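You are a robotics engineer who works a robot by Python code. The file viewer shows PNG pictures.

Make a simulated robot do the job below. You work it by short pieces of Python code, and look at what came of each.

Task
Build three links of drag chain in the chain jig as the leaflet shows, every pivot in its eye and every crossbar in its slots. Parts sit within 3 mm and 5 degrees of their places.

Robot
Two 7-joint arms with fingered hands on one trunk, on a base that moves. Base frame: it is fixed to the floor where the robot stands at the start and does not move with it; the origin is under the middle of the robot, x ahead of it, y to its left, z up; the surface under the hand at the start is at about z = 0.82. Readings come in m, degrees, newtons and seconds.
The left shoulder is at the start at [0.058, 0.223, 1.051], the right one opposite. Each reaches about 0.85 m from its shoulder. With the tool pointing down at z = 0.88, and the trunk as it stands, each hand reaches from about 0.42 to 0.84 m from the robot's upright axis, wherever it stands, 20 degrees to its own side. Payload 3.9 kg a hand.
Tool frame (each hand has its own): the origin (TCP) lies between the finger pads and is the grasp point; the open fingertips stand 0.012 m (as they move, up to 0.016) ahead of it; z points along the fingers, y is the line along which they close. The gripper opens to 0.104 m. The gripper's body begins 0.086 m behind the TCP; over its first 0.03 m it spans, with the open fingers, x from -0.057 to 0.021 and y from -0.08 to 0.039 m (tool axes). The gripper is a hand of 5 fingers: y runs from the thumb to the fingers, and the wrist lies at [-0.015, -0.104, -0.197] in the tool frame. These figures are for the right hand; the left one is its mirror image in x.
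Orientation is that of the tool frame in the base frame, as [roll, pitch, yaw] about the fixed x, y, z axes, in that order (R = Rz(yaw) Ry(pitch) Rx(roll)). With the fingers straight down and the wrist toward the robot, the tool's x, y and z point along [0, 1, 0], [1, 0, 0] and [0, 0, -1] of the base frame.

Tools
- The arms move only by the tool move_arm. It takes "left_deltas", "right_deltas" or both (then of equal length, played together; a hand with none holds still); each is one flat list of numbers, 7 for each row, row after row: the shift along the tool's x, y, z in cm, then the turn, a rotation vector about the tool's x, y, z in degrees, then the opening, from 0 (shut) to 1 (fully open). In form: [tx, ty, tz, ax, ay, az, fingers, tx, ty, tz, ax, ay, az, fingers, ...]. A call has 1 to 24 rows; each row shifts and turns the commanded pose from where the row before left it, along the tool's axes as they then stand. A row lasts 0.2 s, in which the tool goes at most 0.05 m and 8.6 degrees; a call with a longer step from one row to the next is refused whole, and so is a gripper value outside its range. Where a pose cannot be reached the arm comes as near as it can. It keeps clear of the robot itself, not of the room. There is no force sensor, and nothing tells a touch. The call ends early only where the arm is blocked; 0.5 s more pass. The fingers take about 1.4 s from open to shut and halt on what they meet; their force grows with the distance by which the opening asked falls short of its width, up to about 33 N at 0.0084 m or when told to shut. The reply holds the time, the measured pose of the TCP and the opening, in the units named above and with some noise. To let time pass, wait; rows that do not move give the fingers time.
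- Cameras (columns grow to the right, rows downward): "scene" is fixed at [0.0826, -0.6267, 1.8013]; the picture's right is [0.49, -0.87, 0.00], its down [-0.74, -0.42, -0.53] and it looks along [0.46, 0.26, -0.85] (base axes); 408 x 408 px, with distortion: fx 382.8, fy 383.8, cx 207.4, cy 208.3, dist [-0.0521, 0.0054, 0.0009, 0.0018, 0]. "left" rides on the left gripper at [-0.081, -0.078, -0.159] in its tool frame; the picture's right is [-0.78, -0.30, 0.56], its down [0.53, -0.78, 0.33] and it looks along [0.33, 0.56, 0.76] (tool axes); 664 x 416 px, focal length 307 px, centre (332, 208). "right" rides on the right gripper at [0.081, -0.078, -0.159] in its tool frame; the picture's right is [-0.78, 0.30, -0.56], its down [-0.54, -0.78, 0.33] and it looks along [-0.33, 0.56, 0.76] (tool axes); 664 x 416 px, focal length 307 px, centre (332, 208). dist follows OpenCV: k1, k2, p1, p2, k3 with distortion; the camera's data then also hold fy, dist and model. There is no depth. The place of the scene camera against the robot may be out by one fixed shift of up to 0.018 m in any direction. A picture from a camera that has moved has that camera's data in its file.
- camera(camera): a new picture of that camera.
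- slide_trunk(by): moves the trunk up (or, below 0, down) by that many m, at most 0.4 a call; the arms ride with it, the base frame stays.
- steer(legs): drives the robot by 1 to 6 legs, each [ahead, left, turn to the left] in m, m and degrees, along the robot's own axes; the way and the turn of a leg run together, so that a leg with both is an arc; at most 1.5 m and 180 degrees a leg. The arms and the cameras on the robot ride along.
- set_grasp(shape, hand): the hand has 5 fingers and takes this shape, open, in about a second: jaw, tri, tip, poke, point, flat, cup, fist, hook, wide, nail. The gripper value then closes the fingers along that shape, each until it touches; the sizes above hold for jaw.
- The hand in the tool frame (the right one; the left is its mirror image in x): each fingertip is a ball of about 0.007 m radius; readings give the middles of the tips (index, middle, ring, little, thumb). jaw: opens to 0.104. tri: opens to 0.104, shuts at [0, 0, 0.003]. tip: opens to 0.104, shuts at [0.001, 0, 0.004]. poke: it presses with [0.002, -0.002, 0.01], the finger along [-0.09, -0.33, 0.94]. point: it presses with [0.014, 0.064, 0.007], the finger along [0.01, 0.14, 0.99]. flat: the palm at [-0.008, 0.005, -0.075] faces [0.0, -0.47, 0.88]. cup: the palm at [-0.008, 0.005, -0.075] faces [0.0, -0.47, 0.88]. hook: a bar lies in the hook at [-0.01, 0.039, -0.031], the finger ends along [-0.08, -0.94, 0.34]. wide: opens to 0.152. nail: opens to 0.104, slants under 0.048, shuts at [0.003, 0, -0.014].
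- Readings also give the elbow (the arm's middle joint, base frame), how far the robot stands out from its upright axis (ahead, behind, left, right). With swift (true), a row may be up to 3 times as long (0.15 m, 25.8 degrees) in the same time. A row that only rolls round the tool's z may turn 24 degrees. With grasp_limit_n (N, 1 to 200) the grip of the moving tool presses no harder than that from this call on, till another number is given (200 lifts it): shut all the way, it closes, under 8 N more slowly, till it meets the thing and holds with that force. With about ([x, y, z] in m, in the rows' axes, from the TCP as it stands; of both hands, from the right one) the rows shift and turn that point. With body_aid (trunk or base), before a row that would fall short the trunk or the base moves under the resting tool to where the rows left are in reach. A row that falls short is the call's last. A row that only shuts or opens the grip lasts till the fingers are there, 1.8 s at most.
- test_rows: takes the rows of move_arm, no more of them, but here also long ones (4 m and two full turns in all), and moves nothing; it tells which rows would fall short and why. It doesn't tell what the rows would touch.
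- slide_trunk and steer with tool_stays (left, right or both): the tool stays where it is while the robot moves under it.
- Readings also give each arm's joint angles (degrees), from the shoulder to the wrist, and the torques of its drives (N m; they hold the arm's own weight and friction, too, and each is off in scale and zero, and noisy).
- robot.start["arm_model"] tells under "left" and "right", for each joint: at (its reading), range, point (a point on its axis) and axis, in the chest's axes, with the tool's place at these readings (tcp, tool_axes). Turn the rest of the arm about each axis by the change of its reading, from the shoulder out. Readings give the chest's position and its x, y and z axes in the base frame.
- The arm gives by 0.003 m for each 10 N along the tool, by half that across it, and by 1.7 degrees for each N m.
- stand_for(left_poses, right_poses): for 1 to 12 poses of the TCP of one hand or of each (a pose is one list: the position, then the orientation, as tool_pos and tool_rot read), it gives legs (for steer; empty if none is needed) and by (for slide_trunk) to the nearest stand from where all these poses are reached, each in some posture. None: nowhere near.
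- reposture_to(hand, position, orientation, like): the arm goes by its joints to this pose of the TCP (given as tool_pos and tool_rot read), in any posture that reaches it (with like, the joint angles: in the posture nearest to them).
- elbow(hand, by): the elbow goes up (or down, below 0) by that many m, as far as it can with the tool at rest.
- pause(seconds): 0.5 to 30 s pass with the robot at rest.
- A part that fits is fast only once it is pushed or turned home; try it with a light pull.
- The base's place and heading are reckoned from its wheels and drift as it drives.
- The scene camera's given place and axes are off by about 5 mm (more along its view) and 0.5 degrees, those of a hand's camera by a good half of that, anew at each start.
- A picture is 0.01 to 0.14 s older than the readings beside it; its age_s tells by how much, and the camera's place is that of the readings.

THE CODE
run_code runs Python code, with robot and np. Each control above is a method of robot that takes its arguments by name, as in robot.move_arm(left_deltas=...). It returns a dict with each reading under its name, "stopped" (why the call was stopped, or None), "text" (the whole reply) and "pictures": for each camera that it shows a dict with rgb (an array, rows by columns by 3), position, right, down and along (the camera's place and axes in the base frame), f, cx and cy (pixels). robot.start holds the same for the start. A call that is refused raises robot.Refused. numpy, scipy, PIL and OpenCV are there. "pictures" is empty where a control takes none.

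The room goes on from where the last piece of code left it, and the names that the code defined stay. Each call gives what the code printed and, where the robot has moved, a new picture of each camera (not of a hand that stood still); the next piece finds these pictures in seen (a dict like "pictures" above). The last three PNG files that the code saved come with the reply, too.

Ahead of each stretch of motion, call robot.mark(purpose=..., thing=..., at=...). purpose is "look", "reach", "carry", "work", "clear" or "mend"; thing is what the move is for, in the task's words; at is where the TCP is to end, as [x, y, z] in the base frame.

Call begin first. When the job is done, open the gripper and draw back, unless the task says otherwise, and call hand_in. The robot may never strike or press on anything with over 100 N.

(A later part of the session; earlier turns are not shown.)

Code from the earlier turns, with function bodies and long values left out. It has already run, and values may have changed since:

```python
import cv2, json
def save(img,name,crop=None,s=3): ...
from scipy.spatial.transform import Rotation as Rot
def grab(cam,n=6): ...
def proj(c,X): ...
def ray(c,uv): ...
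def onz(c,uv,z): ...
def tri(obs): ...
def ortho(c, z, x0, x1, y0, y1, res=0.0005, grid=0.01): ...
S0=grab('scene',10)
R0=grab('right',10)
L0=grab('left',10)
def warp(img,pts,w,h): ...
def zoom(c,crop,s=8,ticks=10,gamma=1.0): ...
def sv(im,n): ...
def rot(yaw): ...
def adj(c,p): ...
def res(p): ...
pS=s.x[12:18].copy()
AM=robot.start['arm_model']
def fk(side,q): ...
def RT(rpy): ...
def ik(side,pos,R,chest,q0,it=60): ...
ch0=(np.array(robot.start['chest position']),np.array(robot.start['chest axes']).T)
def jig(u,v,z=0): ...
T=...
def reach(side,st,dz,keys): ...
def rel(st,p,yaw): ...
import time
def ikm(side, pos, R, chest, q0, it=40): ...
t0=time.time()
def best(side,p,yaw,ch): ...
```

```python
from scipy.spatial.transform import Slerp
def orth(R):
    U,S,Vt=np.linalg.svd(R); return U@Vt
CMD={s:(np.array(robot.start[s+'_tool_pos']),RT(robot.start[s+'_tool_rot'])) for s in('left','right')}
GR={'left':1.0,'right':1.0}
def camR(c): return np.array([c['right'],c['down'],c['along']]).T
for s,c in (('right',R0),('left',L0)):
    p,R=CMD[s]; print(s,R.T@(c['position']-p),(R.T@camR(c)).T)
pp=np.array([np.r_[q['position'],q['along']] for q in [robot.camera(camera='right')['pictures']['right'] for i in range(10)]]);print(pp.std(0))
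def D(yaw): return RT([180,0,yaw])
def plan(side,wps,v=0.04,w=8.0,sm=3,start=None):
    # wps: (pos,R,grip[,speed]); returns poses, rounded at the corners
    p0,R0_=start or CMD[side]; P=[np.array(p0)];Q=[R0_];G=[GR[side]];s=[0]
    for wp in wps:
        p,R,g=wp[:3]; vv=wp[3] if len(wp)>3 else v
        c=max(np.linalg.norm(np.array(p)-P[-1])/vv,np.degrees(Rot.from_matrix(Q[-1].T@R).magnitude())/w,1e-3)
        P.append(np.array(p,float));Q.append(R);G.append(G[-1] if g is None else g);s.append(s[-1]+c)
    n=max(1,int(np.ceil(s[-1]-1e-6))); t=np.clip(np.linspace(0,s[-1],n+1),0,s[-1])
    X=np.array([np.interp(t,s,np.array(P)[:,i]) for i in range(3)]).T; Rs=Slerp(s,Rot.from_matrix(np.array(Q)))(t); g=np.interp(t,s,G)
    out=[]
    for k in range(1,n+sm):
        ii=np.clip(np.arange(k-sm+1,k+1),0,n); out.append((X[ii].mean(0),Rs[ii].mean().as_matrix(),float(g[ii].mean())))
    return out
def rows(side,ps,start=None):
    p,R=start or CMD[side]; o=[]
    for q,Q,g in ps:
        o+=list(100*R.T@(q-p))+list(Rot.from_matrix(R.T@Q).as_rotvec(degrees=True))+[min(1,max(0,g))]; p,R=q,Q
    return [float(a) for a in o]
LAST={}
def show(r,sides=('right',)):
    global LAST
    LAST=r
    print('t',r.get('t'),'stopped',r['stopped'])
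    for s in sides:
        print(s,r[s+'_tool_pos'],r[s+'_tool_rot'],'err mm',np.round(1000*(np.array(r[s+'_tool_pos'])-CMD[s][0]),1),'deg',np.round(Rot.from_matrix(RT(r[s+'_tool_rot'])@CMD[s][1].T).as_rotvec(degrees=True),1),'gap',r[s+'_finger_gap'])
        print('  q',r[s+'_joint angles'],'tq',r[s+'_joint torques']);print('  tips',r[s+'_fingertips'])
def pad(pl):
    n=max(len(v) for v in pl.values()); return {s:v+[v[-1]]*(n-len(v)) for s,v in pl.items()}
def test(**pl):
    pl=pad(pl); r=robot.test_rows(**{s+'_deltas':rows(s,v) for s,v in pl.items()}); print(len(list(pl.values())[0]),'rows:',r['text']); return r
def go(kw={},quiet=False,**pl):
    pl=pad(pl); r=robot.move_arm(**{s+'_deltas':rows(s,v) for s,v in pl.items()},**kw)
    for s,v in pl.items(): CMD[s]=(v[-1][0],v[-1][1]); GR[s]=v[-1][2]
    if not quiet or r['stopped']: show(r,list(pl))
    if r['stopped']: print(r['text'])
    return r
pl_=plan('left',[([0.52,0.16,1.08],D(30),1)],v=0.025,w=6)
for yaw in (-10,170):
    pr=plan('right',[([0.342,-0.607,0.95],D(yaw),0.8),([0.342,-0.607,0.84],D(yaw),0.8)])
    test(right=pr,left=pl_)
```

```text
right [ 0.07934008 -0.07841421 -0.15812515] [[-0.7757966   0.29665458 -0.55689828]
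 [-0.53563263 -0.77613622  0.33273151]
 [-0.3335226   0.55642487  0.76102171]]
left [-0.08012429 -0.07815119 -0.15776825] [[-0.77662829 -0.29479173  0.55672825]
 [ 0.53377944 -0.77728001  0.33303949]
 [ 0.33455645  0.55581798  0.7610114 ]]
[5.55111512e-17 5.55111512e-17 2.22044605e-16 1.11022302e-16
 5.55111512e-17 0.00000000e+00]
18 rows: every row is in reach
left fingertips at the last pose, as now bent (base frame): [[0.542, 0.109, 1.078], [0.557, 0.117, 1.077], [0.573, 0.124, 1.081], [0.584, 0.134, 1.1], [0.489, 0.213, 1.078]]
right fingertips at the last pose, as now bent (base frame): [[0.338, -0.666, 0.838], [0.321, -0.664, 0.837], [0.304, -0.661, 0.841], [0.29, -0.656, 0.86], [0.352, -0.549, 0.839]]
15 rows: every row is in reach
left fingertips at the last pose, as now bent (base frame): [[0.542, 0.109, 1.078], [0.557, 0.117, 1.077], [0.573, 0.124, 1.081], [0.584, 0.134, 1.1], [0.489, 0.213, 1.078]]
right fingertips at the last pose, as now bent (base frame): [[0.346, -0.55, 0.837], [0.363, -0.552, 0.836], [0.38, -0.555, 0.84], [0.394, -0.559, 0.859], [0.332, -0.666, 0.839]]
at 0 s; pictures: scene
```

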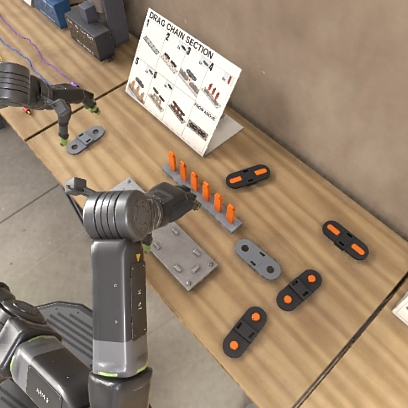

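```python
robot.mark(purpose='reach',thing='lower outer plate',at=[0.342,-0.607,0.836])
r=robot.set_grasp(shape='tri',hand='right'); show(r)
pl_=plan('left',[([0.52,0.16,1.08],D(30),1)],v=0.025,w=6)
pr=plan('right',[([0.342,-0.607,0.95],D(170),0.75),([0.342,-0.607,0.885],D(170),0.75,0.025)])
r=go(right=pr,left=pl_)
print(r['text'])
R1=grab('right');L1=grab('left');S1=grab('scene')
```

```text
t 0.9 stopped None
right [0.3609, -0.3857, 1.1499] [-179.9, -0.1, 89.9] err mm [-0.3 -0.4  0.2] deg [0. 0. 0.] gap 0.1019
  q [28.9, 113.4, 24.1, 109.2, 112.6, -87.2, 27.1] tq [3.46, 11.95, 5.6, -3.71, -0.33, 0.73, 0.12]
  tips [[0.0081, 0.0587, 0.0031], [-0.0091, 0.0592, 0.0037], [-0.025, -0.0078, -0.0507], [-0.0365, -0.0084, -0.055], [0.0004, -0.0588, 0.0019]]
t 5.1 stopped None
right [0.3442, -0.6083, 0.8843] [179.9, 0.0, 169.9] err mm [ 2.2 -1.3 -0.7] deg [ 0.1 -0.  -0.1] gap 0.0793
  q [-1.4, 94.7, 9.8, 60.2, 130.3, -102.1, -104.5] tq [6.55, 18.15, 6.39, -1.01, 0.7, -0.24, 0.11]
  tips [[0.0069, 0.046, 0.0033], [-0.0092, 0.0462, 0.0041], [-0.0253, -0.0062, -0.0545], [-0.0367, -0.0086, -0.0619], [0.0003, -0.0472, 0.0028]]
left [0.5167, 0.1613, 1.0813] [179.9, -0.1, 30.1] err mm [-3.3  1.3  1.3] deg [-0.  -0.1  0.1] gap 0.1037
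  q [103.2, 40.5, -51.0, 89.0, 98.3, -94.4, -7.1] tq [15.64, -0.71, 4.86, 0.81, 0.11, 0.87, -0.07]
  tips [[-0.0056, 0.0574, 0.0023], [0.0109, 0.0595, 0.0046], [0.0282, 0.0601, -0.0002], [0.0431, 0.0572, -0.0189], [-0.0005, -0.0578, 0.002]]
t: 5.1
left_tool_pos: [0.5167, 0.1613, 1.0813]
left_tool_rot: [179.9, -0.1, 30.1]
left_finger_gap: 0.1037
left_shape: jaw
left_fingertips: [[-0.0056, 0.0574, 0.0023], [0.0109, 0.0595, 0.0046], [0.0282, 0.0601, -0.0002], [0.0431, 0.0572, -0.0189], [-0.0005, -0.0578, 0.002]]
left_joint angles: [103.2, 40.5, -51.0, 89.0, 98.3, -94.4, -7.1]
left_joint torques: [15.64, -0.71, 4.86, 0.81, 0.11, 0.87, -0.07]
left_elbow: [0.3112, 0.4258, 1.08]
right_tool_pos: [0.3442, -0.6083, 0.8843]
right_tool_rot: [179.9, 0.0, 169.9]
right_finger_gap: 0.0793
right_shape: tri
right_fingertips: [[0.0069, 0.046, 0.0033], [-0.0092, 0.0462, 0.0041], [-0.0253, -0.0062, -0.0545], [-0.0367, -0.0086, -0.0619], [0.0003, -0.0472, 0.0028]]
right_joint angles: [-1.4, 94.7, 9.8, 60.2, 130.3, -102.1, -104.5]
right_joint torques: [6.55, 18.15, 6.39, -1.01, 0.7, -0.24, 0.11]
right_elbow: [0.0854, -0.5472, 1.0748]
left joints allow a turn about the tool's z of: [70.0, -170.0]
right joints allow a turn about the tool's z of: [180.0, -70.0]
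trunk travel left (down, up): [-0.175, 0.216]
robot x, y, heading: [0.0055, 0.0024, 0.0]
stands out: [0.593, 0.424, 0.503, 0.776]
chest position: [0.0204, -0.0016, 1.0551]
chest axes: [[0.9855, 0.0003, -0.1699], [0.0, 1.0, 0.0016], [0.1699, -0.0015, 0.9855]]
at 5 s; pictures: scene, right, left
```

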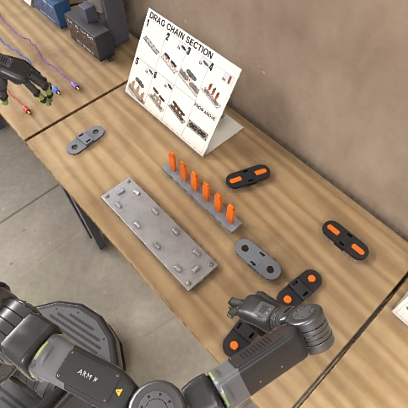

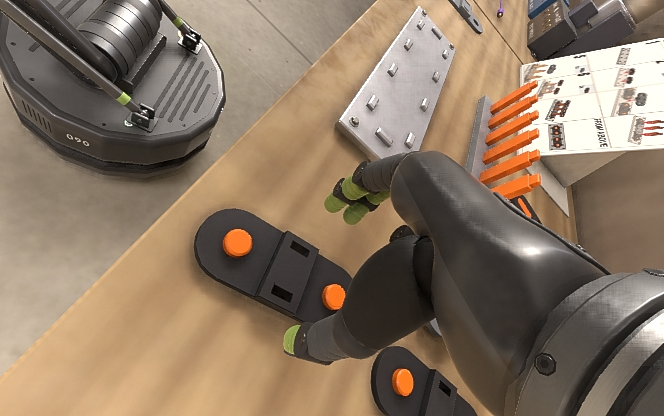

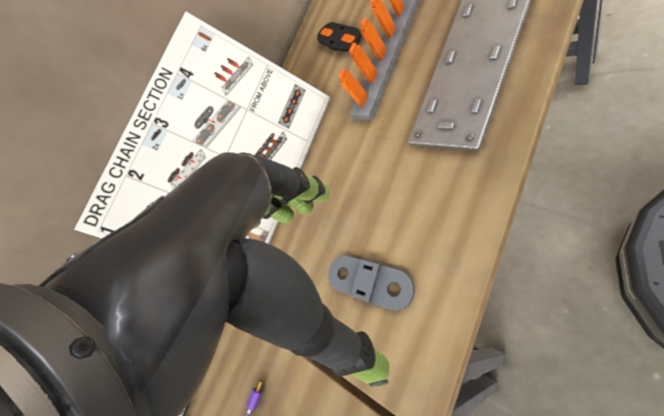

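```python
for s,c in (('right',R1),('left',L1)):
    p,R=np.array(r[s+'_tool_pos']),RT(r[s+'_tool_rot']); print(s,R.T@(c['position']-p),(R.T@camR(c)).T)
    c=r['pictures'][s]; print(R.T@(c['position']-p))
sv(zoom(R1,(185,180,375,375),7,gamma=0.6)[0],'r.png')
sv(zoom(R1,(325,0,545,215),6,gamma=0.8)[0],'r2.png')
sv(cv2.rotate(zoom(L1,(130,0,340,190),6,ticks=0)[0],cv2.ROTATE_90_CLOCKWISE),'l.png')
```

```text
right [ 0.08103524 -0.07967135 -0.1596393 ] [[-0.77748324  0.29424735 -0.5558222 ]
 [-0.53270298 -0.77789148  0.33333524]
 [-0.33428634  0.5552507   0.76154402]]
Traceback (most recent call last):
  File "code13", line 4, in <module>
    c=r['pictures'][s]; print(R.T@(c['position']-p))
      ~~~~~~~~~~~~~^^^
KeyError: 'right'
at 5 s; pictures: none, as the robot has not moved
```

```python
for s,c in (('right',R1),('left',L1)):
    p,R=np.array(r[s+'_tool_pos']),RT(r[s+'_tool_rot']); print(s,R.T@(c['position']-p),(R.T@camR(c)).T, seen[s]['position'],c['position'])
sv(zoom(R1,(185,180,375,375),7,gamma=0.6)[0],'r.png')
sv(zoom(R1,(325,0,545,215),6,gamma=0.8)[0],'r2.png')
sv(cv2.rotate(zoom(L1,(130,0,340,190),6,ticks=0)[0],cv2.ROTATE_90_CLOCKWISE),'l.png')
```

```text
right [ 0.08103524 -0.07967135 -0.1596393 ] [[-0.77748324  0.29424735 -0.5558222 ]
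 [-0.53270298 -0.77789148  0.33333524]
 [-0.33428634  0.5552507   0.76154402]] [ 0.2504 -0.6728  1.0438] [ 0.2504 -0.6728  1.0438]
left [-0.08045434 -0.07680563 -0.15777495] [[-0.77730374 -0.29546069  0.55542944]
 [ 0.53408642 -0.77649356  0.33437919]
 [ 0.33249148  0.55656152  0.7613729 ]] [0.4082 0.1875 1.2388] [0.4082 0.1875 1.2388]
at 5 s; pictures: r.png, r2.png, l.png
```

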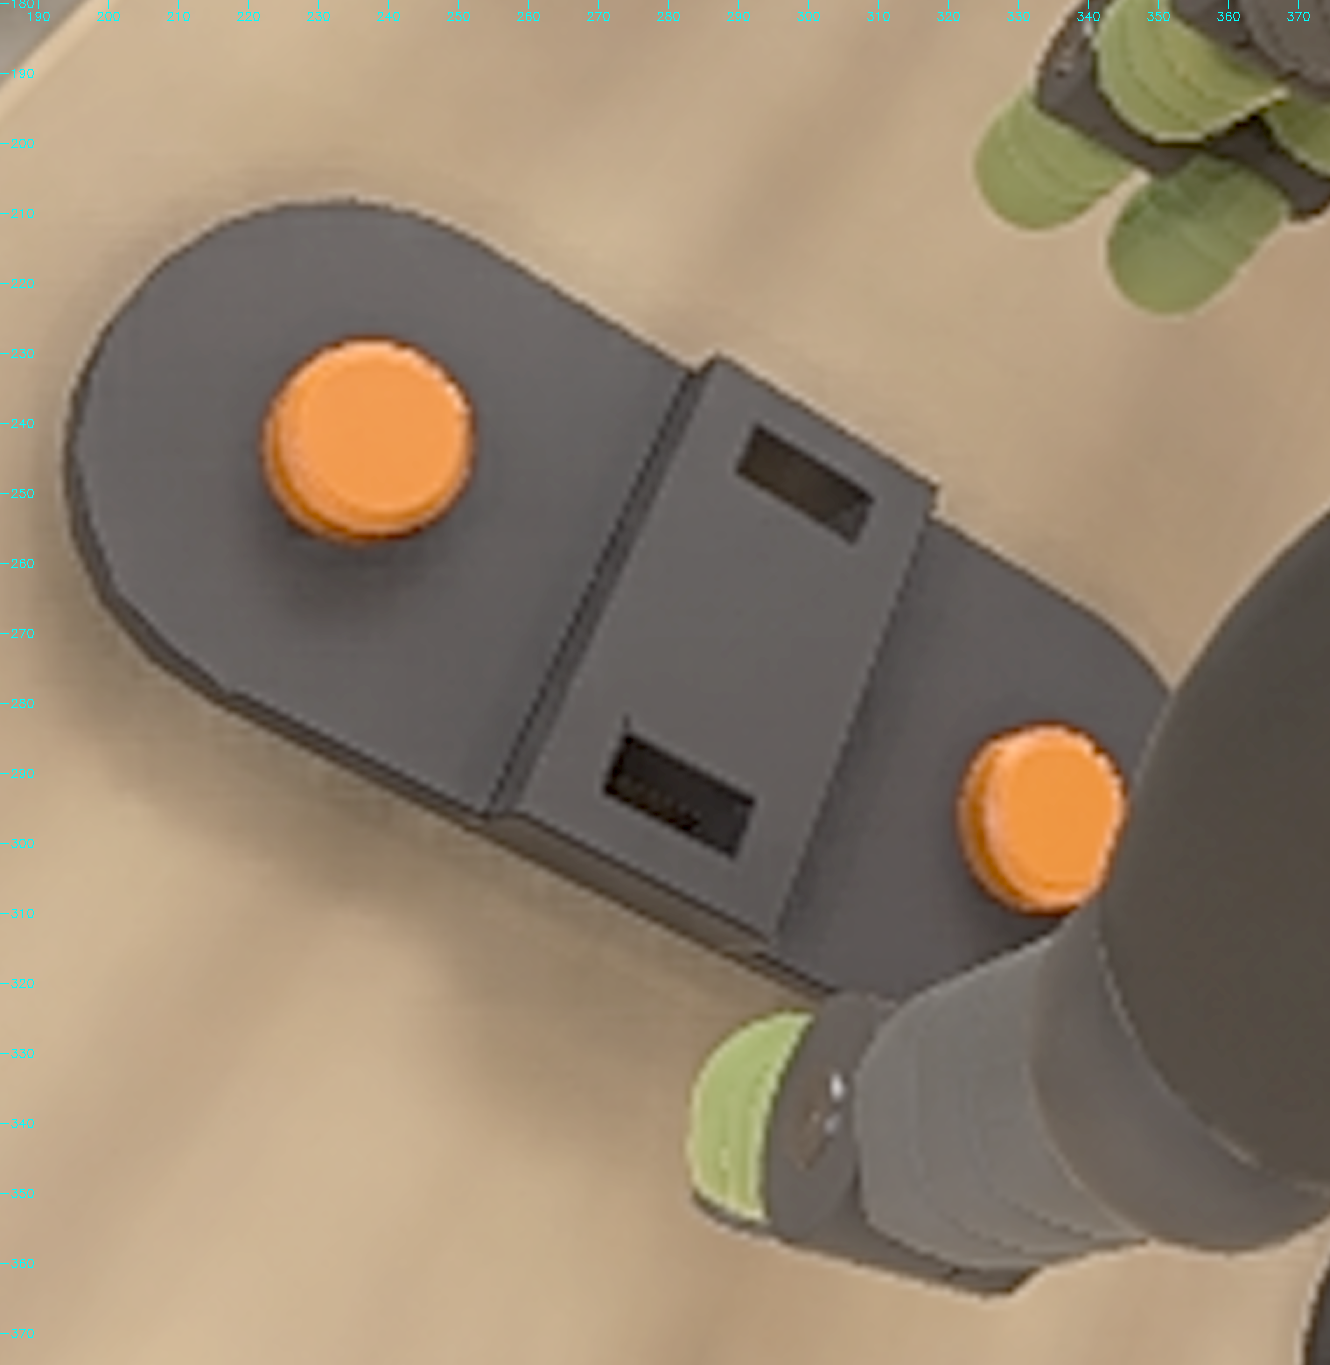

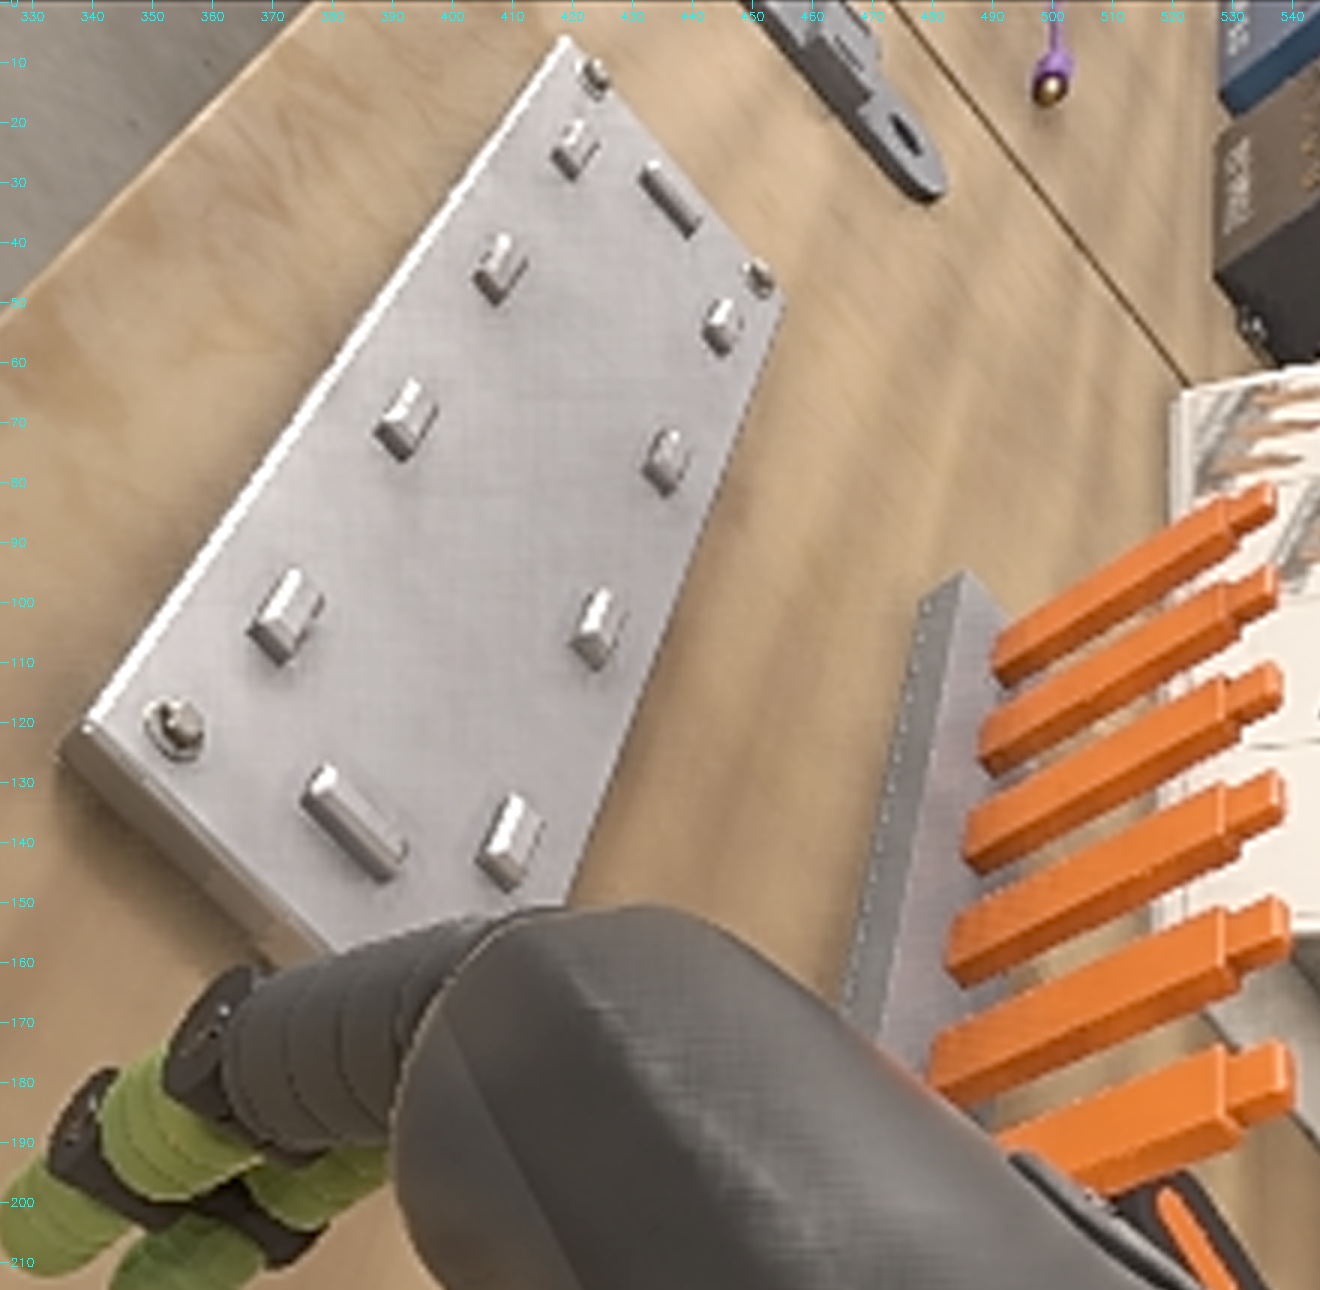

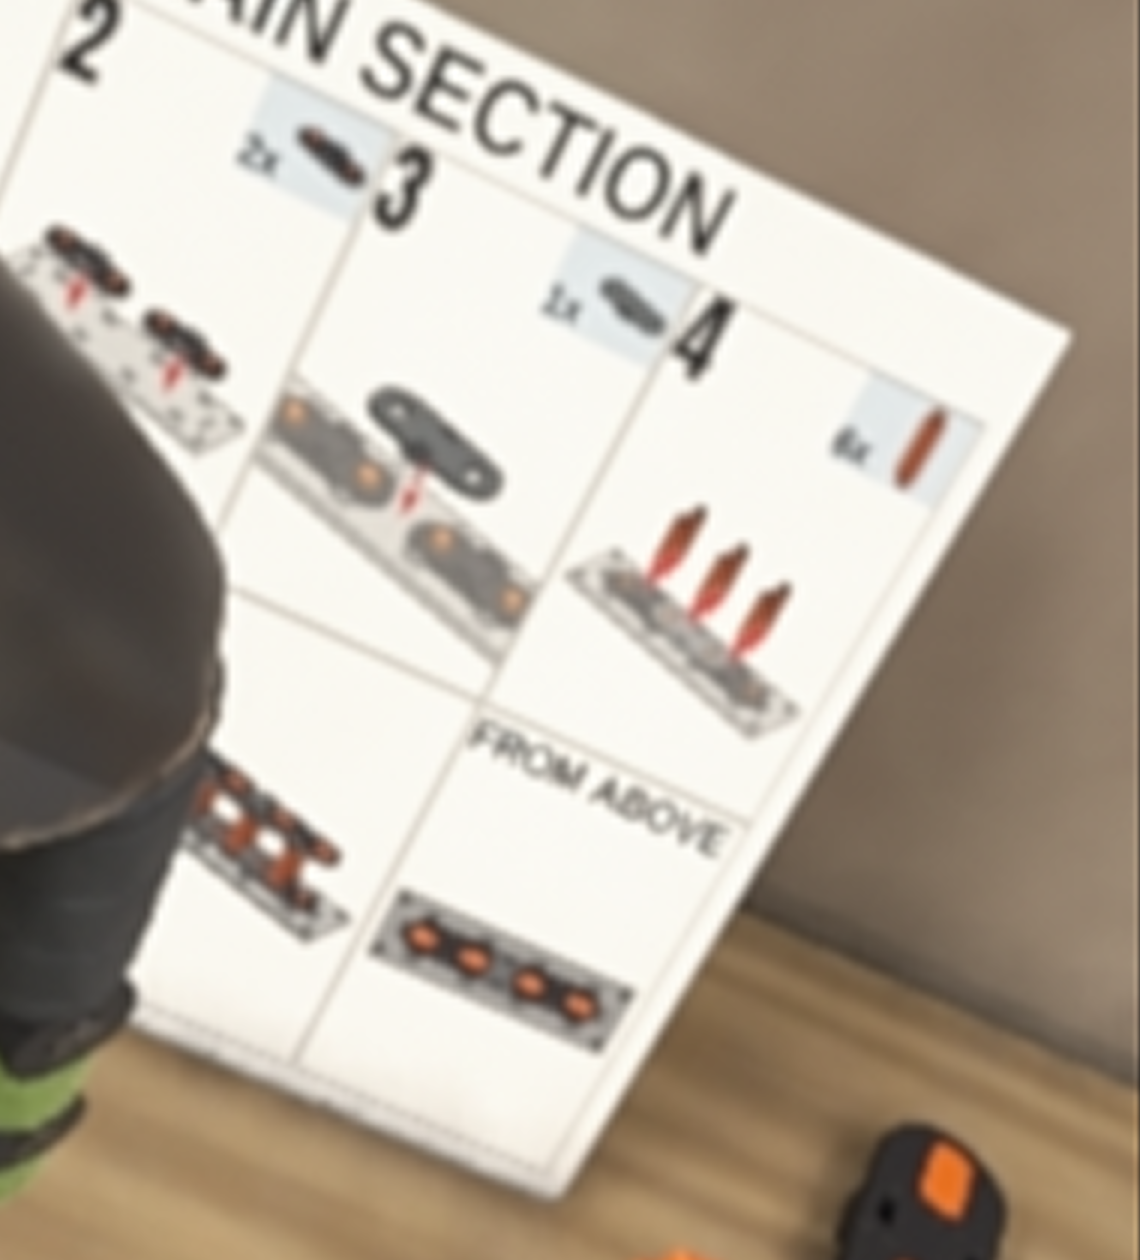

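```python
lib=r'''
def seg(a,b,n,m=0.12):
    a=np.array(a,float);b=np.array(b,float);t=np.linspace(m,1-m,n)[:,None]
    return a+(b-a)*t, np.tile((b-a)/np.linalg.norm(b-a),(n,1))
def arc(c,r,a0,a1,n):
    a=np.radians(a0+(a1-a0)*(np.arange(n)+.5)/n); z=np.zeros(n)
    return np.array(c)+r*np.c_[np.cos(a),np.sin(a),z], np.c_[-np.sin(a),np.cos(a),z]
def rect(cx,cy,a,b,z,na,nb,m=0.15):
    return [seg((cx-a,cy+s*b,z),(cx+a,cy+s*b,z),na,m) for s in(1,-1) if na]+[seg((cx+s*a,cy-b,z),(cx+s*a,cy+b,z),nb,m) for s in(1,-1) if nb]
def boxpl(cx,cy,a,b,z0,z1): return np.array([[1,0,0,cx+a],[-1,0,0,-cx+a],[0,1,0,cy+b],[0,-1,0,-cy+b],[0,0,1,z1],[0,0,-1,-z0]],float)
def stadpl(cx,h,r,z0,z1):
    a=np.radians(np.arange(0,360,10)); return np.r_[np.c_[np.cos(a),np.sin(a),0*a,r+h*abs(np.cos(a))+cx*np.cos(a)],[[0,0,1,z1],[0,0,-1,-z0]]]
def model(kind,g,solids=False):
    E=[];S=[]
    def add(l,es):
        for e in (es if isinstance(es,list) else [es]): E.append((l,)+e)
    if kind in('LO','LI','UI','UO'):
        h=g['p']/2;r=g['r'];b=g['b'];tb=g['tb'];tw=g['tw']; up=kind in('LO','UI')
        z0,z1=(0,tw) if up else (tb-tw,tb)
        for z,l in((z1,'top'),(z0,'bot')):
            for s in(1,-1):
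                add(l,arc((s*h,0,z),r,-90 if s>0 else 90,90 if s>0 else 270,30))
                for t in(1,-1): add(l,seg((s*b,t*r,z),(s*h,t*r,z),10,0.08))
        for t in(1,-1):
            add('blk',seg((-b,t*r,tb),(b,t*r,tb),10)); add('bot',seg((-b,t*r,0),(b,t*r,0),10))
            add('slot',rect(0,t*g['sv'],g['sa'],g['sb'],tb,8,3,0.2))
            if up: add('step',seg((t*b,-r,tb),(t*b,r,tb),12))
            if kind=='LO': add('pin',arc((t*h,0,g['pz']),g['pr'],0,360,24))
            if kind in('LI','UI'): add('eye',arc((t*h,0,z1),g['er'],0,360,24))
            if kind=='UO': add('tng',[seg((t*g['ta'],s*g['tv'],tb+g['tz']),(t*h,s*g['tv'],tb+g['tz']),8) for s in(1,-1)]+[seg((t*g['ta'],-g['tv'],tb+g['tz']),(t*g['ta'],g['tv'],tb+g['tz']),4,.25)])
        if solids:
            S=[stadpl(0,h,r,z0,z1),boxpl(0,0,b,r,0,tb)]
            if kind=='LO': S+=[stadpl(t*h,0,g['pr'],tw,g['pz']) for t in(1,-1)]
    elif kind=='J':   # origin on the top face
        add('top',rect(0,0,g['ja'],g['jb'],0,60,20,0.03)); add('bot',rect(0,0,g['ja'],g['jb'],-g['jt'],30,12,0.03))
        S=[boxpl(0,0,g['ja'],g['jb'],-g['jt'],0)]
        G=[(u*g['p']/2,s*g['gv'],g['ga'],g['gb']) for u in(-3,-1,1,3) for s in(1,-1)]+[(s*g['gu'],0,g['gb'],g['ga']) for s in(1,-1)]
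        for cx,cy,a,b in G:
            add('guide',rect(cx,cy,a,b,0,6 if a>b else 3,3 if a>b else 6,0.2)); S.append(boxpl(cx,cy,a-.001,b-.001,0,g['gh']))
    elif kind=='X':   # origin at the lower shoulder
        a,b,H,ta,tb,th=[g[k] for k in('xa','xb','xh','xta','xtb','xth')]
        for s in(1,-1):
            for t in(1,-1):
                add('v%d%d'%(s,t),seg((s*a,t*b,0),(s*a,t*b,H),24,0.04))
                add('w%d%d'%(s,t),seg((s*ta,t*tb,H),(s*ta,t*tb,H+th),4,0.2))
                add('w%d%d'%(s,t),seg((s*ta,t*tb,0),(s*ta,t*tb,-th),4,0.2))
        add('hb',rect(0,0,a,b,0,8,3,0.2)); add('ht',rect(0,0,a,b,H,8,3,0.2)); add('tt',rect(0,0,ta,tb,H+th,6,2,0.25)); add('tb',rect(0,0,ta,tb,-th,6,2,0.25))
        S=[boxpl(0,0,a,b,0,H),boxpl(0,0,ta,tb,-th,H+th)]
    elif kind=='K':
        add('top',rect(0,0,g['ka'],g['kb'],0,50,8,0.04)); add('bot',rect(0,0,g['ka'],g['kb'],-g['kt'],30,8,0.04)); S=[boxpl(0,0,g['ka'],g['kb'],-g['kt'],0)]
    P=np.concatenate([e[1] for e in E])
    if not solids: return P
    return P,np.concatenate([e[2] for e in E]),np.concatenate([[e[0]]*len(e[1]) for e in E]),S
def hidden(cpos,X,sol,eps=0.00025):
    h=np.zeros(len(X),bool)
    for (t,R),S in sol:
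        o=R.T@(cpos-t); d=(X-t)@R-o
        for pl in S:
            num=pl[:,3]-eps-pl[:,:3]@o; den=d@pl[:,:3].T; den[abs(den)<1e-12]=1e-12; tt=num/den
            h|=np.maximum(np.where(den<0,tt,-9).max(1),0)<np.minimum(np.where(den>0,tt,9).min(1),1)
    return h
def edges(img,uv,nr,rad,sig=None):
    s=np.arange(-rad-1,rad+1.01,0.25); tg=np.c_[-nr[:,1],nr[:,0]]; pr=0
    for o in(-1,0,1):
        m=(uv[:,None]+s[None,:,None]*nr[:,None]+o*0.8*tg[:,None]).astype(np.float32)
        pr=pr+cv2.remap(img,m[...,0],m[...,1],cv2.INTER_CUBIC)/3
    gr=np.linalg.norm(pr[:,4:]-pr[:,:-4],axis=2); s=s[2:-2]
    pk=(gr[:,1:-1]>=gr[:,:-2])&(gr[:,1:-1]>gr[:,2:]); sc=np.where(pk,gr[:,1:-1]*np.exp(-0.5*(s[1:-1]/(sig or rad*0.6))**2),0)
    k=sc.argmax(1)+1; i=np.arange(len(k)); a,b,c=gr[i,k-1],gr[i,k],gr[i,k+1]
    return s[k]+0.25*0.5*(a-c)/np.minimum(a-2*b+c,-1e-6), np.where(sc.max(1)>0,b,0)
def handmask(c,side):
    m=np.zeros(c['rgb'].shape[:2],np.uint8)
    if side=='scene': return m
    pg=np.array([(664,264),(612,268),(560,220),(500,186),(440,147),(405,149),(365,160),(350,200),(392,205),(400,230),(362,260),(340,305),(300,322),(300,365),(380,362),(432,322),(445,370),(475,416),(664,416)],float)
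    if side=='left': pg[:,0]=664-pg[:,0]
    cv2.fillPoly(m,[pg.astype(np.int32)],1)
    im=c['rgb'].astype(int); gn=((im[...,1]>im[...,0]+6)&(im[...,1]>im[...,2]+25)).astype(np.uint8)
    return m|cv2.dilate(gn,np.ones((7,7),np.uint8))
def pose6(v): return np.array(v[:3]),Rot.from_euler('xyz',v[3:6],degrees=True).as_matrix()
def measure(c,objs,g,rad,mask=None,use=None,minc=7):
    # objs: name->(kind,(t,R)); gives per object the indices, measured points, normals, weights
    M={n:model(k,g,True) for n,(k,_) in objs.items()}; sol=[(objs[n][1],M[n][3]) for n in objs]
    img=c['rgb'].astype(np.float32); H,W=img.shape[:2]; out={}
    for n,(k,(t,R)) in objs.items():
        if use is not None and n not in use: continue
        P,Tn,L,_=M[n]; X=P@R.T+t; uv=proj(c,X); d=proj(c,X+1e-4*Tn@R.T)-uv; d/=np.linalg.norm(d,axis=1)[:,None]+1e-12; nr=np.c_[-d[:,1],d[:,0]]
        ok=((X-c['position'])@c['along']>0.03)&(uv[:,0]>3)&(uv[:,0]<W-4)&(uv[:,1]>3)&(uv[:,1]<H-4)&~hidden(c['position'],X,sol)
        if use is not None and isinstance(use,dict) and use[n]: ok&=np.array([any(l.startswith(u) for u in use[n]) for l in L])
        if k=='X':   # only the outline of the one-coloured bar
            px=np.linalg.norm(X-c['position'],axis=1)[:,None]/c['f']; n3=nr[:,:1]*c['right']+nr[:,1:]*c['down']
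            far=lambda Y:c['position']+(Y-c['position'])*3
            ok&=hidden(c['position'],far(X+1.5*px*n3),[((t,R),M[n][3])],0)^hidden(c['position'],far(X-1.5*px*n3),[((t,R),M[n][3])],0)
            ok&=~(hidden(c['position'],far(X),[((t,R),M[n][3])],0.0002))
        if mask is not None: ii=np.clip(np.round(uv).astype(int),0,[W-1,H-1]); ok&=mask[ii[:,1],ii[:,0]]==0
        i=np.where(ok)[0]
        if len(i)==0: continue
        o,ct=edges(img,uv[i],nr[i],rad); k2=ct>minc; i=i[k2]
        if len(i): out[n]=(i,uv[i]+o[k2,None]*nr[i],nr[i],np.minimum(ct[k2]/30,1),L[i])
    return out
def overlay(c,objs,g,crop,s=6,meas=None,gamma=0.7,mask=None):
    im,f=zoom(c,crop,s,gamma=gamma); M={n:model(k,g,True) for n,(k,_) in objs.items()}; sol=[(objs[n][1],M[n][3]) for n in objs]
    for n,(k,(t,R)) in objs.items():
        X=M[n][0]@R.T+t; X=X[~hidden(c['position'],X,sol)&((X-c['position'])@c['along']>0.03)]
        for p in f(proj(c,X)):
            if abs(p).max()<1e4: cv2.circle(im,(int(p[0]*16),int(p[1]*16)),24,(0,255,255),-1,cv2.LINE_AA,4)
    for n,m in (meas or {}).items():
        for p in f(m[1]): cv2.circle(im,(int(p[0]*16),int(p[1]*16)),16,(255,0,0),-1,cv2.LINE_AA,4)
    return im
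'''
open('lib.py','w').write(lib); exec(lib)
G=dict(p=.090,r=.028,b=.015,tb=.010,tw=.005,sv=.019,sa=.0085,sb=.0035,pz=.009,pr=.009,er=.010,ta=.02,tv=.008,tz=.0003,
 ja=.199,jb=.054,jt=.008,gv=.0335,gu=.169,ga=.012,gb=.005,gh=.005,xa=.012,xb=.005,xh=.07,xta=.008,xtb=.003,xth=.010,ka=.155,kb=.022,kt=.012)
for nm,a,b in [('pinA',(237.6,241.7),(308.5,405.2))]: print(tri([(R1,a),(R0,b)]))
for nm,a,b in [('cNL',(419,6),(10.6,107.5)),('cFL',(455.5,48.5),(95.7,80.2)),('cNR',(338.7,120),(231.3,320.3)),('gR',(384.5,135),(242.6,279.3)),('g4N',(372.8,100),(211.4,280)),('g4F',(410.5,138),(242.6,249.3)),('g1N',(420.7,23),(65.7,137)),('x1',(537,83),(204.6,58)),('x4',(537.7,131.5),(270.5,133)),('rack',(479.5,99),(170.5,81))]: print(nm,*tri([(R1,a),(R0,b)]))
a,b=onz(R1,(237.6,241.7),.828),onz(R1,(334.8,295.5),.828);print(a,b,np.linalg.norm(a-b))
```

```text
(array([ 0.29846204, -0.5957768 ,  0.82962043]), [array([-0.21, -0.11]), array([ 0.06, -0.11])])
cNL [ 0.47812814 -0.05072713  0.82691761] [array([-0.24, -0.16]), array([ 0.44, -0.22])]
cFL [ 0.57811774 -0.08420854  0.82981693] [array([0.35, 0.18]), array([-0.5 ,  0.25])]
cNR [ 0.36063976 -0.42899482  0.82851036] [array([0.21, 0.13]), array([-0.13,  0.15])]
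gR [ 0.41959602 -0.41540689  0.83425766] [array([-0.26, -0.15]), array([ 0.18, -0.16])]
g4N [ 0.39725218 -0.374399    0.83471926] [array([0.19, 0.12]), array([-0.15,  0.14])]
g4F [ 0.46111305 -0.39346028  0.83471834] [array([-0.21, -0.12]), array([ 0.16, -0.12])]
g1N [ 0.47725075 -0.11705836  0.83334492] [array([0.04, 0.03]), array([-0.07,  0.04])]
x1 [ 0.66992962 -0.18723757  0.91314814] [array([-0.39, -0.13]), array([ 0.38, -0.17])]
x4 [ 0.62407098 -0.32955714  0.91406706] [array([-0.15, -0.05]), array([ 0.11, -0.05])]
rack [ 0.66597506 -0.14683617  0.81754047] [array([1.07, 0.46]), array([-1.17,  0.6 ])]
[ 0.29899263 -0.59521757  0.828     ] [ 0.38857148 -0.61043706  0.828     ] 0.0908625427141162
at 5 s; pictures: none, as the robot has not moved
```

```python
lib2=r'''
def camadj(c,m,e=None):
    # m: mount error in the camera's axes (m, deg); e: error of this view
    R=camR(c); v=np.array(m)+(0 if e is None else np.array(e)); q=dict(c); q['position']=c['position']+R@v[:3]
    q['right'],q['down'],q['along']=(R@Rot.from_rotvec(v[3:],degrees=True).as_matrix()).T; return q
def solve(V,free,views,rads=(4,2,1.5),fs=0.3,verbose=True):
    # V: values; free: name->(prior, sigma); views: dicts with cam(V), objs(V), mask, use, w
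    keys=list(free); sh=[np.size(V[k]) for k in keys]; off=np.r_[0,np.cumsum(sh)]
    sc=np.concatenate([np.broadcast_to(free[k][1],(n,)) for k,n in zip(keys,sh)]).astype(float); pr=np.concatenate([np.broadcast_to(free[k][0],(n,)) for k,n in zip(keys,sh)]).astype(float)
    def un(x):
        W=dict(V); y=pr+x*sc
        for k,a,b in zip(keys,off[:-1],off[1:]): W[k]=y[a:b] if np.ndim(V[k]) else float(y[a])
        return W
    x=(np.concatenate([np.ravel(V[k]) for k in keys])-pr)/sc; cache={}
    def mod(k,W):
        key=(k,tuple(W[a] for a in G))
        if key not in cache: cache[key]=model(k,W)
        return cache[key]
    def rs(W,ms):
        o=[]
        for v,m in zip(views,ms):
            c=v['cam'](W); ob=v['objs'](W)
            for n,(i,uv,nr,w,L) in m.items():
                k,(t,R)=ob[n]; o.append(((proj(c,mod(k,W)[i]@R.T+t)-uv)*nr).sum(1))
        return o
    for rad in rads:
        W=un(x); ms=[measure(v['cam'](W),v['objs'](W),W,rad,v.get('mask'),v.get('use'),v.get('minc',7)) for v in views]
        w0=np.concatenate([m[n][3]*v.get('w',1) for v,m in zip(views,ms) for n in m])
        for it in range(3):
            r0=np.concatenate(rs(un(x),ms)); J=np.array([(np.concatenate(rs(un(x+1e-3*e),ms))-r0)/1e-3 for e in np.eye(len(x))]).T; dx=np.zeros(len(x))
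            for j in range(8):
                w=w0/(1+((r0+J@dx)/max(fs,rad*0.25))**2)/0.6**2; A=J.T@(J*w[:,None])+np.eye(len(x)); dx=-np.linalg.solve(A,J.T@(w*r0)+x)
            x=x+dx
            if abs(J@dx).max()<0.3: break
        cache.clear()
    W=un(x); sd=np.sqrt(np.diag(np.linalg.inv(A)))*sc; rr=iter(rs(W,ms))
    if verbose:
        for v,m in zip(views,ms): print(v.get('name'),{n:(len(m[n][0]),round(float(np.median(abs(next(rr)))),2)) for n in m})
        for k,a,b in zip(keys,off[:-1],off[1:]):
            f=np.array([1000]*3+[1]*3) if b-a==6 else np.array([1000,1000,1]) if b-a==3 else 1000
            if verbose>1 or not k.startswith('e_'): print(k,np.round(np.ravel(W[k])*f,2),'+-',np.round(sd[a:b]*f,2))
    return W,ms
def flat(v,z): return np.array([v[0],v[1],z]),RT([0,0,v[2]])
def mul(a,b): return a[0]+a[1]@b[0],a[1]@b[1]
def inv(a): return -a[1].T@a[0],a[1].T
def v6(T): return np.r_[T[0],Rot.from_matrix(T[1]).as_euler('xyz',degrees=True)]
def pr6(n,T): print(n,np.round(v6(T)*[1000,1000,1000,1,1,1],2))
'''
open('lib2.py','w').write(lib2); exec(lib2)
KIND={'A':'LO','B':'LO','I':'LI','U':'UI','C':'UO','Dp':'UO'}
V=dict(G); V.update(zt=0.8195,mright=np.zeros(6),mleft=np.zeros(6),J=np.array([0.4695,-0.2555,72.6]),A=np.array([.3438,-.6028,-9.6]),B=np.array([.511,-.678,-21.1]),I=np.array([.531,-.546,76.5]),U=np.array([.632,.137,-12.]),C=np.array([.766,-.399,-38.]),Dp=np.array([.709,-.734,73.]),K=np.array([.633,-.306,72.6]))
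Rc=camR(S0); V['mscene']=np.r_[Rc.T@pS[:3],np.degrees(Rc.T@pS[3:])]
def world(W,names=('A','B','I','U','C','Dp')):
    o={n:(KIND[n],flat(W[n],W['zt'])) for n in names}; o['J']=('J',flat(W['J'],W['zt']+W['jt'])); return o
def mkview(name,c,side,objs=world,**k):
    if 'e_'+name not in V: V['e_'+name]=np.zeros(6)
    return dict(name=name,cam=lambda W:camadj(c,W['m'+side],W['e_'+name] if side!='scene' else None),objs=objs,mask=handmask(c,side),**k)
vR0=mkview('R0',R0,'right',use=['J','A','I','C']);vL0=mkview('L0',L0,'left',use=['J','U','C']);vR1=mkview('R1',R1,'right',use=['J','A','B']);vL1=mkview('L1',L1,'left',use=['J','U']);vS1=mkview('S1',S1,'scene',use=['J','I','U','C','Dp']);vS0=mkview('S0',S0,'scene',use=['A','B'])
ES=[.0007]*3+[.1]*3
free={'mright':(0,[.002]*3+[.25]*3),'mleft':(0,[.002]*3+[.25]*3),'mscene':(0,[.012]*3+[.5]*3),'zt':(.82,.01)}
for n in('R0','L0','R1','L1'): free['e_'+n]=(0,ES)
for n in('J','A','B','I','U','C','Dp'): free[n]=(V[n],[.01,.01,5])
VIEWS=[vR0,vL0,vR1,vL1,vS1,vS0]
t0=time.time();V,ms=solve(V,free,VIEWS,rads=(6,4,3),verbose=0)
for k in 'r b tb tw sv sa sb pz pr er ja jb jt gv gu ga gb ta tv p'.split(): free[k]=(G[k],.002)
V,ms=solve(V,free,VIEWS,rads=(3,2,1.5),verbose=2);print(time.time()-t0)
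sv(overlay(vR1['cam'](V),world(V),V,(185,195,365,335),7,ms[2]),'r.png')
sv(overlay(vR1['cam'](V),world(V),V,(325,0,470,165),7,ms[2]),'r2.png')
sv(overlay(vR0['cam'](V),world(V),V,(0,70,360,330),4,ms[0]),'r0.png')
```

```text
R0 {'A': (146, 0.13), 'I': (250, 0.13), 'C': (264, 0.12), 'J': (304, 0.27)}
L0 {'U': (180, 0.14), 'C': (177, 0.14), 'J': (173, 0.16)}
R1 {'A': (236, 0.16), 'B': (112, 0.16), 'J': (310, 0.29)}
L1 {'U': (264, 0.16), 'J': (190, 0.34)}
S1 {'I': (272, 0.13), 'U': (295, 0.14), 'C': (265, 0.13), 'Dp': (264, 0.1), 'J': (327, 0.17)}
S0 {'A': (296, 0.11), 'B': (296, 0.11)}
mright [ 0.73  0.09 -0.91  0.06  0.09  0.1 ] +- [1.18 1.01 1.27 0.1  0.09 0.1 ]
mleft [ 0.89 -0.5   0.46 -0.21 -0.08  0.17] +- [1.18 1.12 1.29 0.11 0.1  0.11]
mscene [12.35  5.17 14.7  -0.26  0.07 -0.61] +- [1.59 2.05 2.08 0.09 0.09 0.09]
zt [820.61] +- [1.65]
e_R0 [ 0.2  -0.05 -0.67  0.08  0.01 -0.01] +- [0.64 0.64 0.57 0.08 0.08 0.07]
e_L0 [-0.02 -0.14 -0.38  0.02 -0.03 -0.01] +- [0.63 0.64 0.59 0.08 0.08 0.07]
e_R1 [-0.11  0.07  0.55 -0.07  0.    0.03] +- [0.66 0.66 0.57 0.08 0.08 0.07]
e_L1 [ 0.13  0.08  0.43 -0.05  0.02  0.04] +- [0.64 0.66 0.6  0.08 0.09 0.07]
J [ 471.57 -255.65   72.74] +- [0.73 0.67 0.11]
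A [ 343.61 -604.12   -9.98] +- [0.93 0.91 0.13]
B [ 510.6  -679.3   -21.35] +- [0.98 1.   0.18]
I [ 531.23 -545.55   75.73] +- [0.82 0.83 0.19]
U [634.14 139.41 -11.72] +- [1.14 1.12 0.16]
C [ 766.23 -398.63  -38.29] +- [0.97 0.88 0.17]
Dp [ 707.18 -734.3    73.28] +- [1.16 1.22 0.31]
r [27.88] +- [0.07]
b [15.54] +- [0.09]
tb [12.88] +- [0.19]
tw [5.93] +- [0.17]
sv [18.91] +- [0.07]
sa [8.24] +- [0.1]
sb [3.05] +- [0.06]
pz [11.32] +- [0.21]
pr [9.91] +- [0.06]
er [9.98] +- [0.09]
ja [199.13] +- [0.38]
jb [53.77] +- [0.12]
jt [8.58] +- [0.29]
gv [33.72] +- [0.1]
gu [168.43] +- [0.37]
ga [9.96] +- [0.12]
gb [2.76] +- [0.08]
ta [23.26] +- [0.3]
tv [8.39] +- [0.13]
p [89.61] +- [0.19]
7.6257946491241455
at 5 s; pictures: r.png, r2.png, r0.png
```

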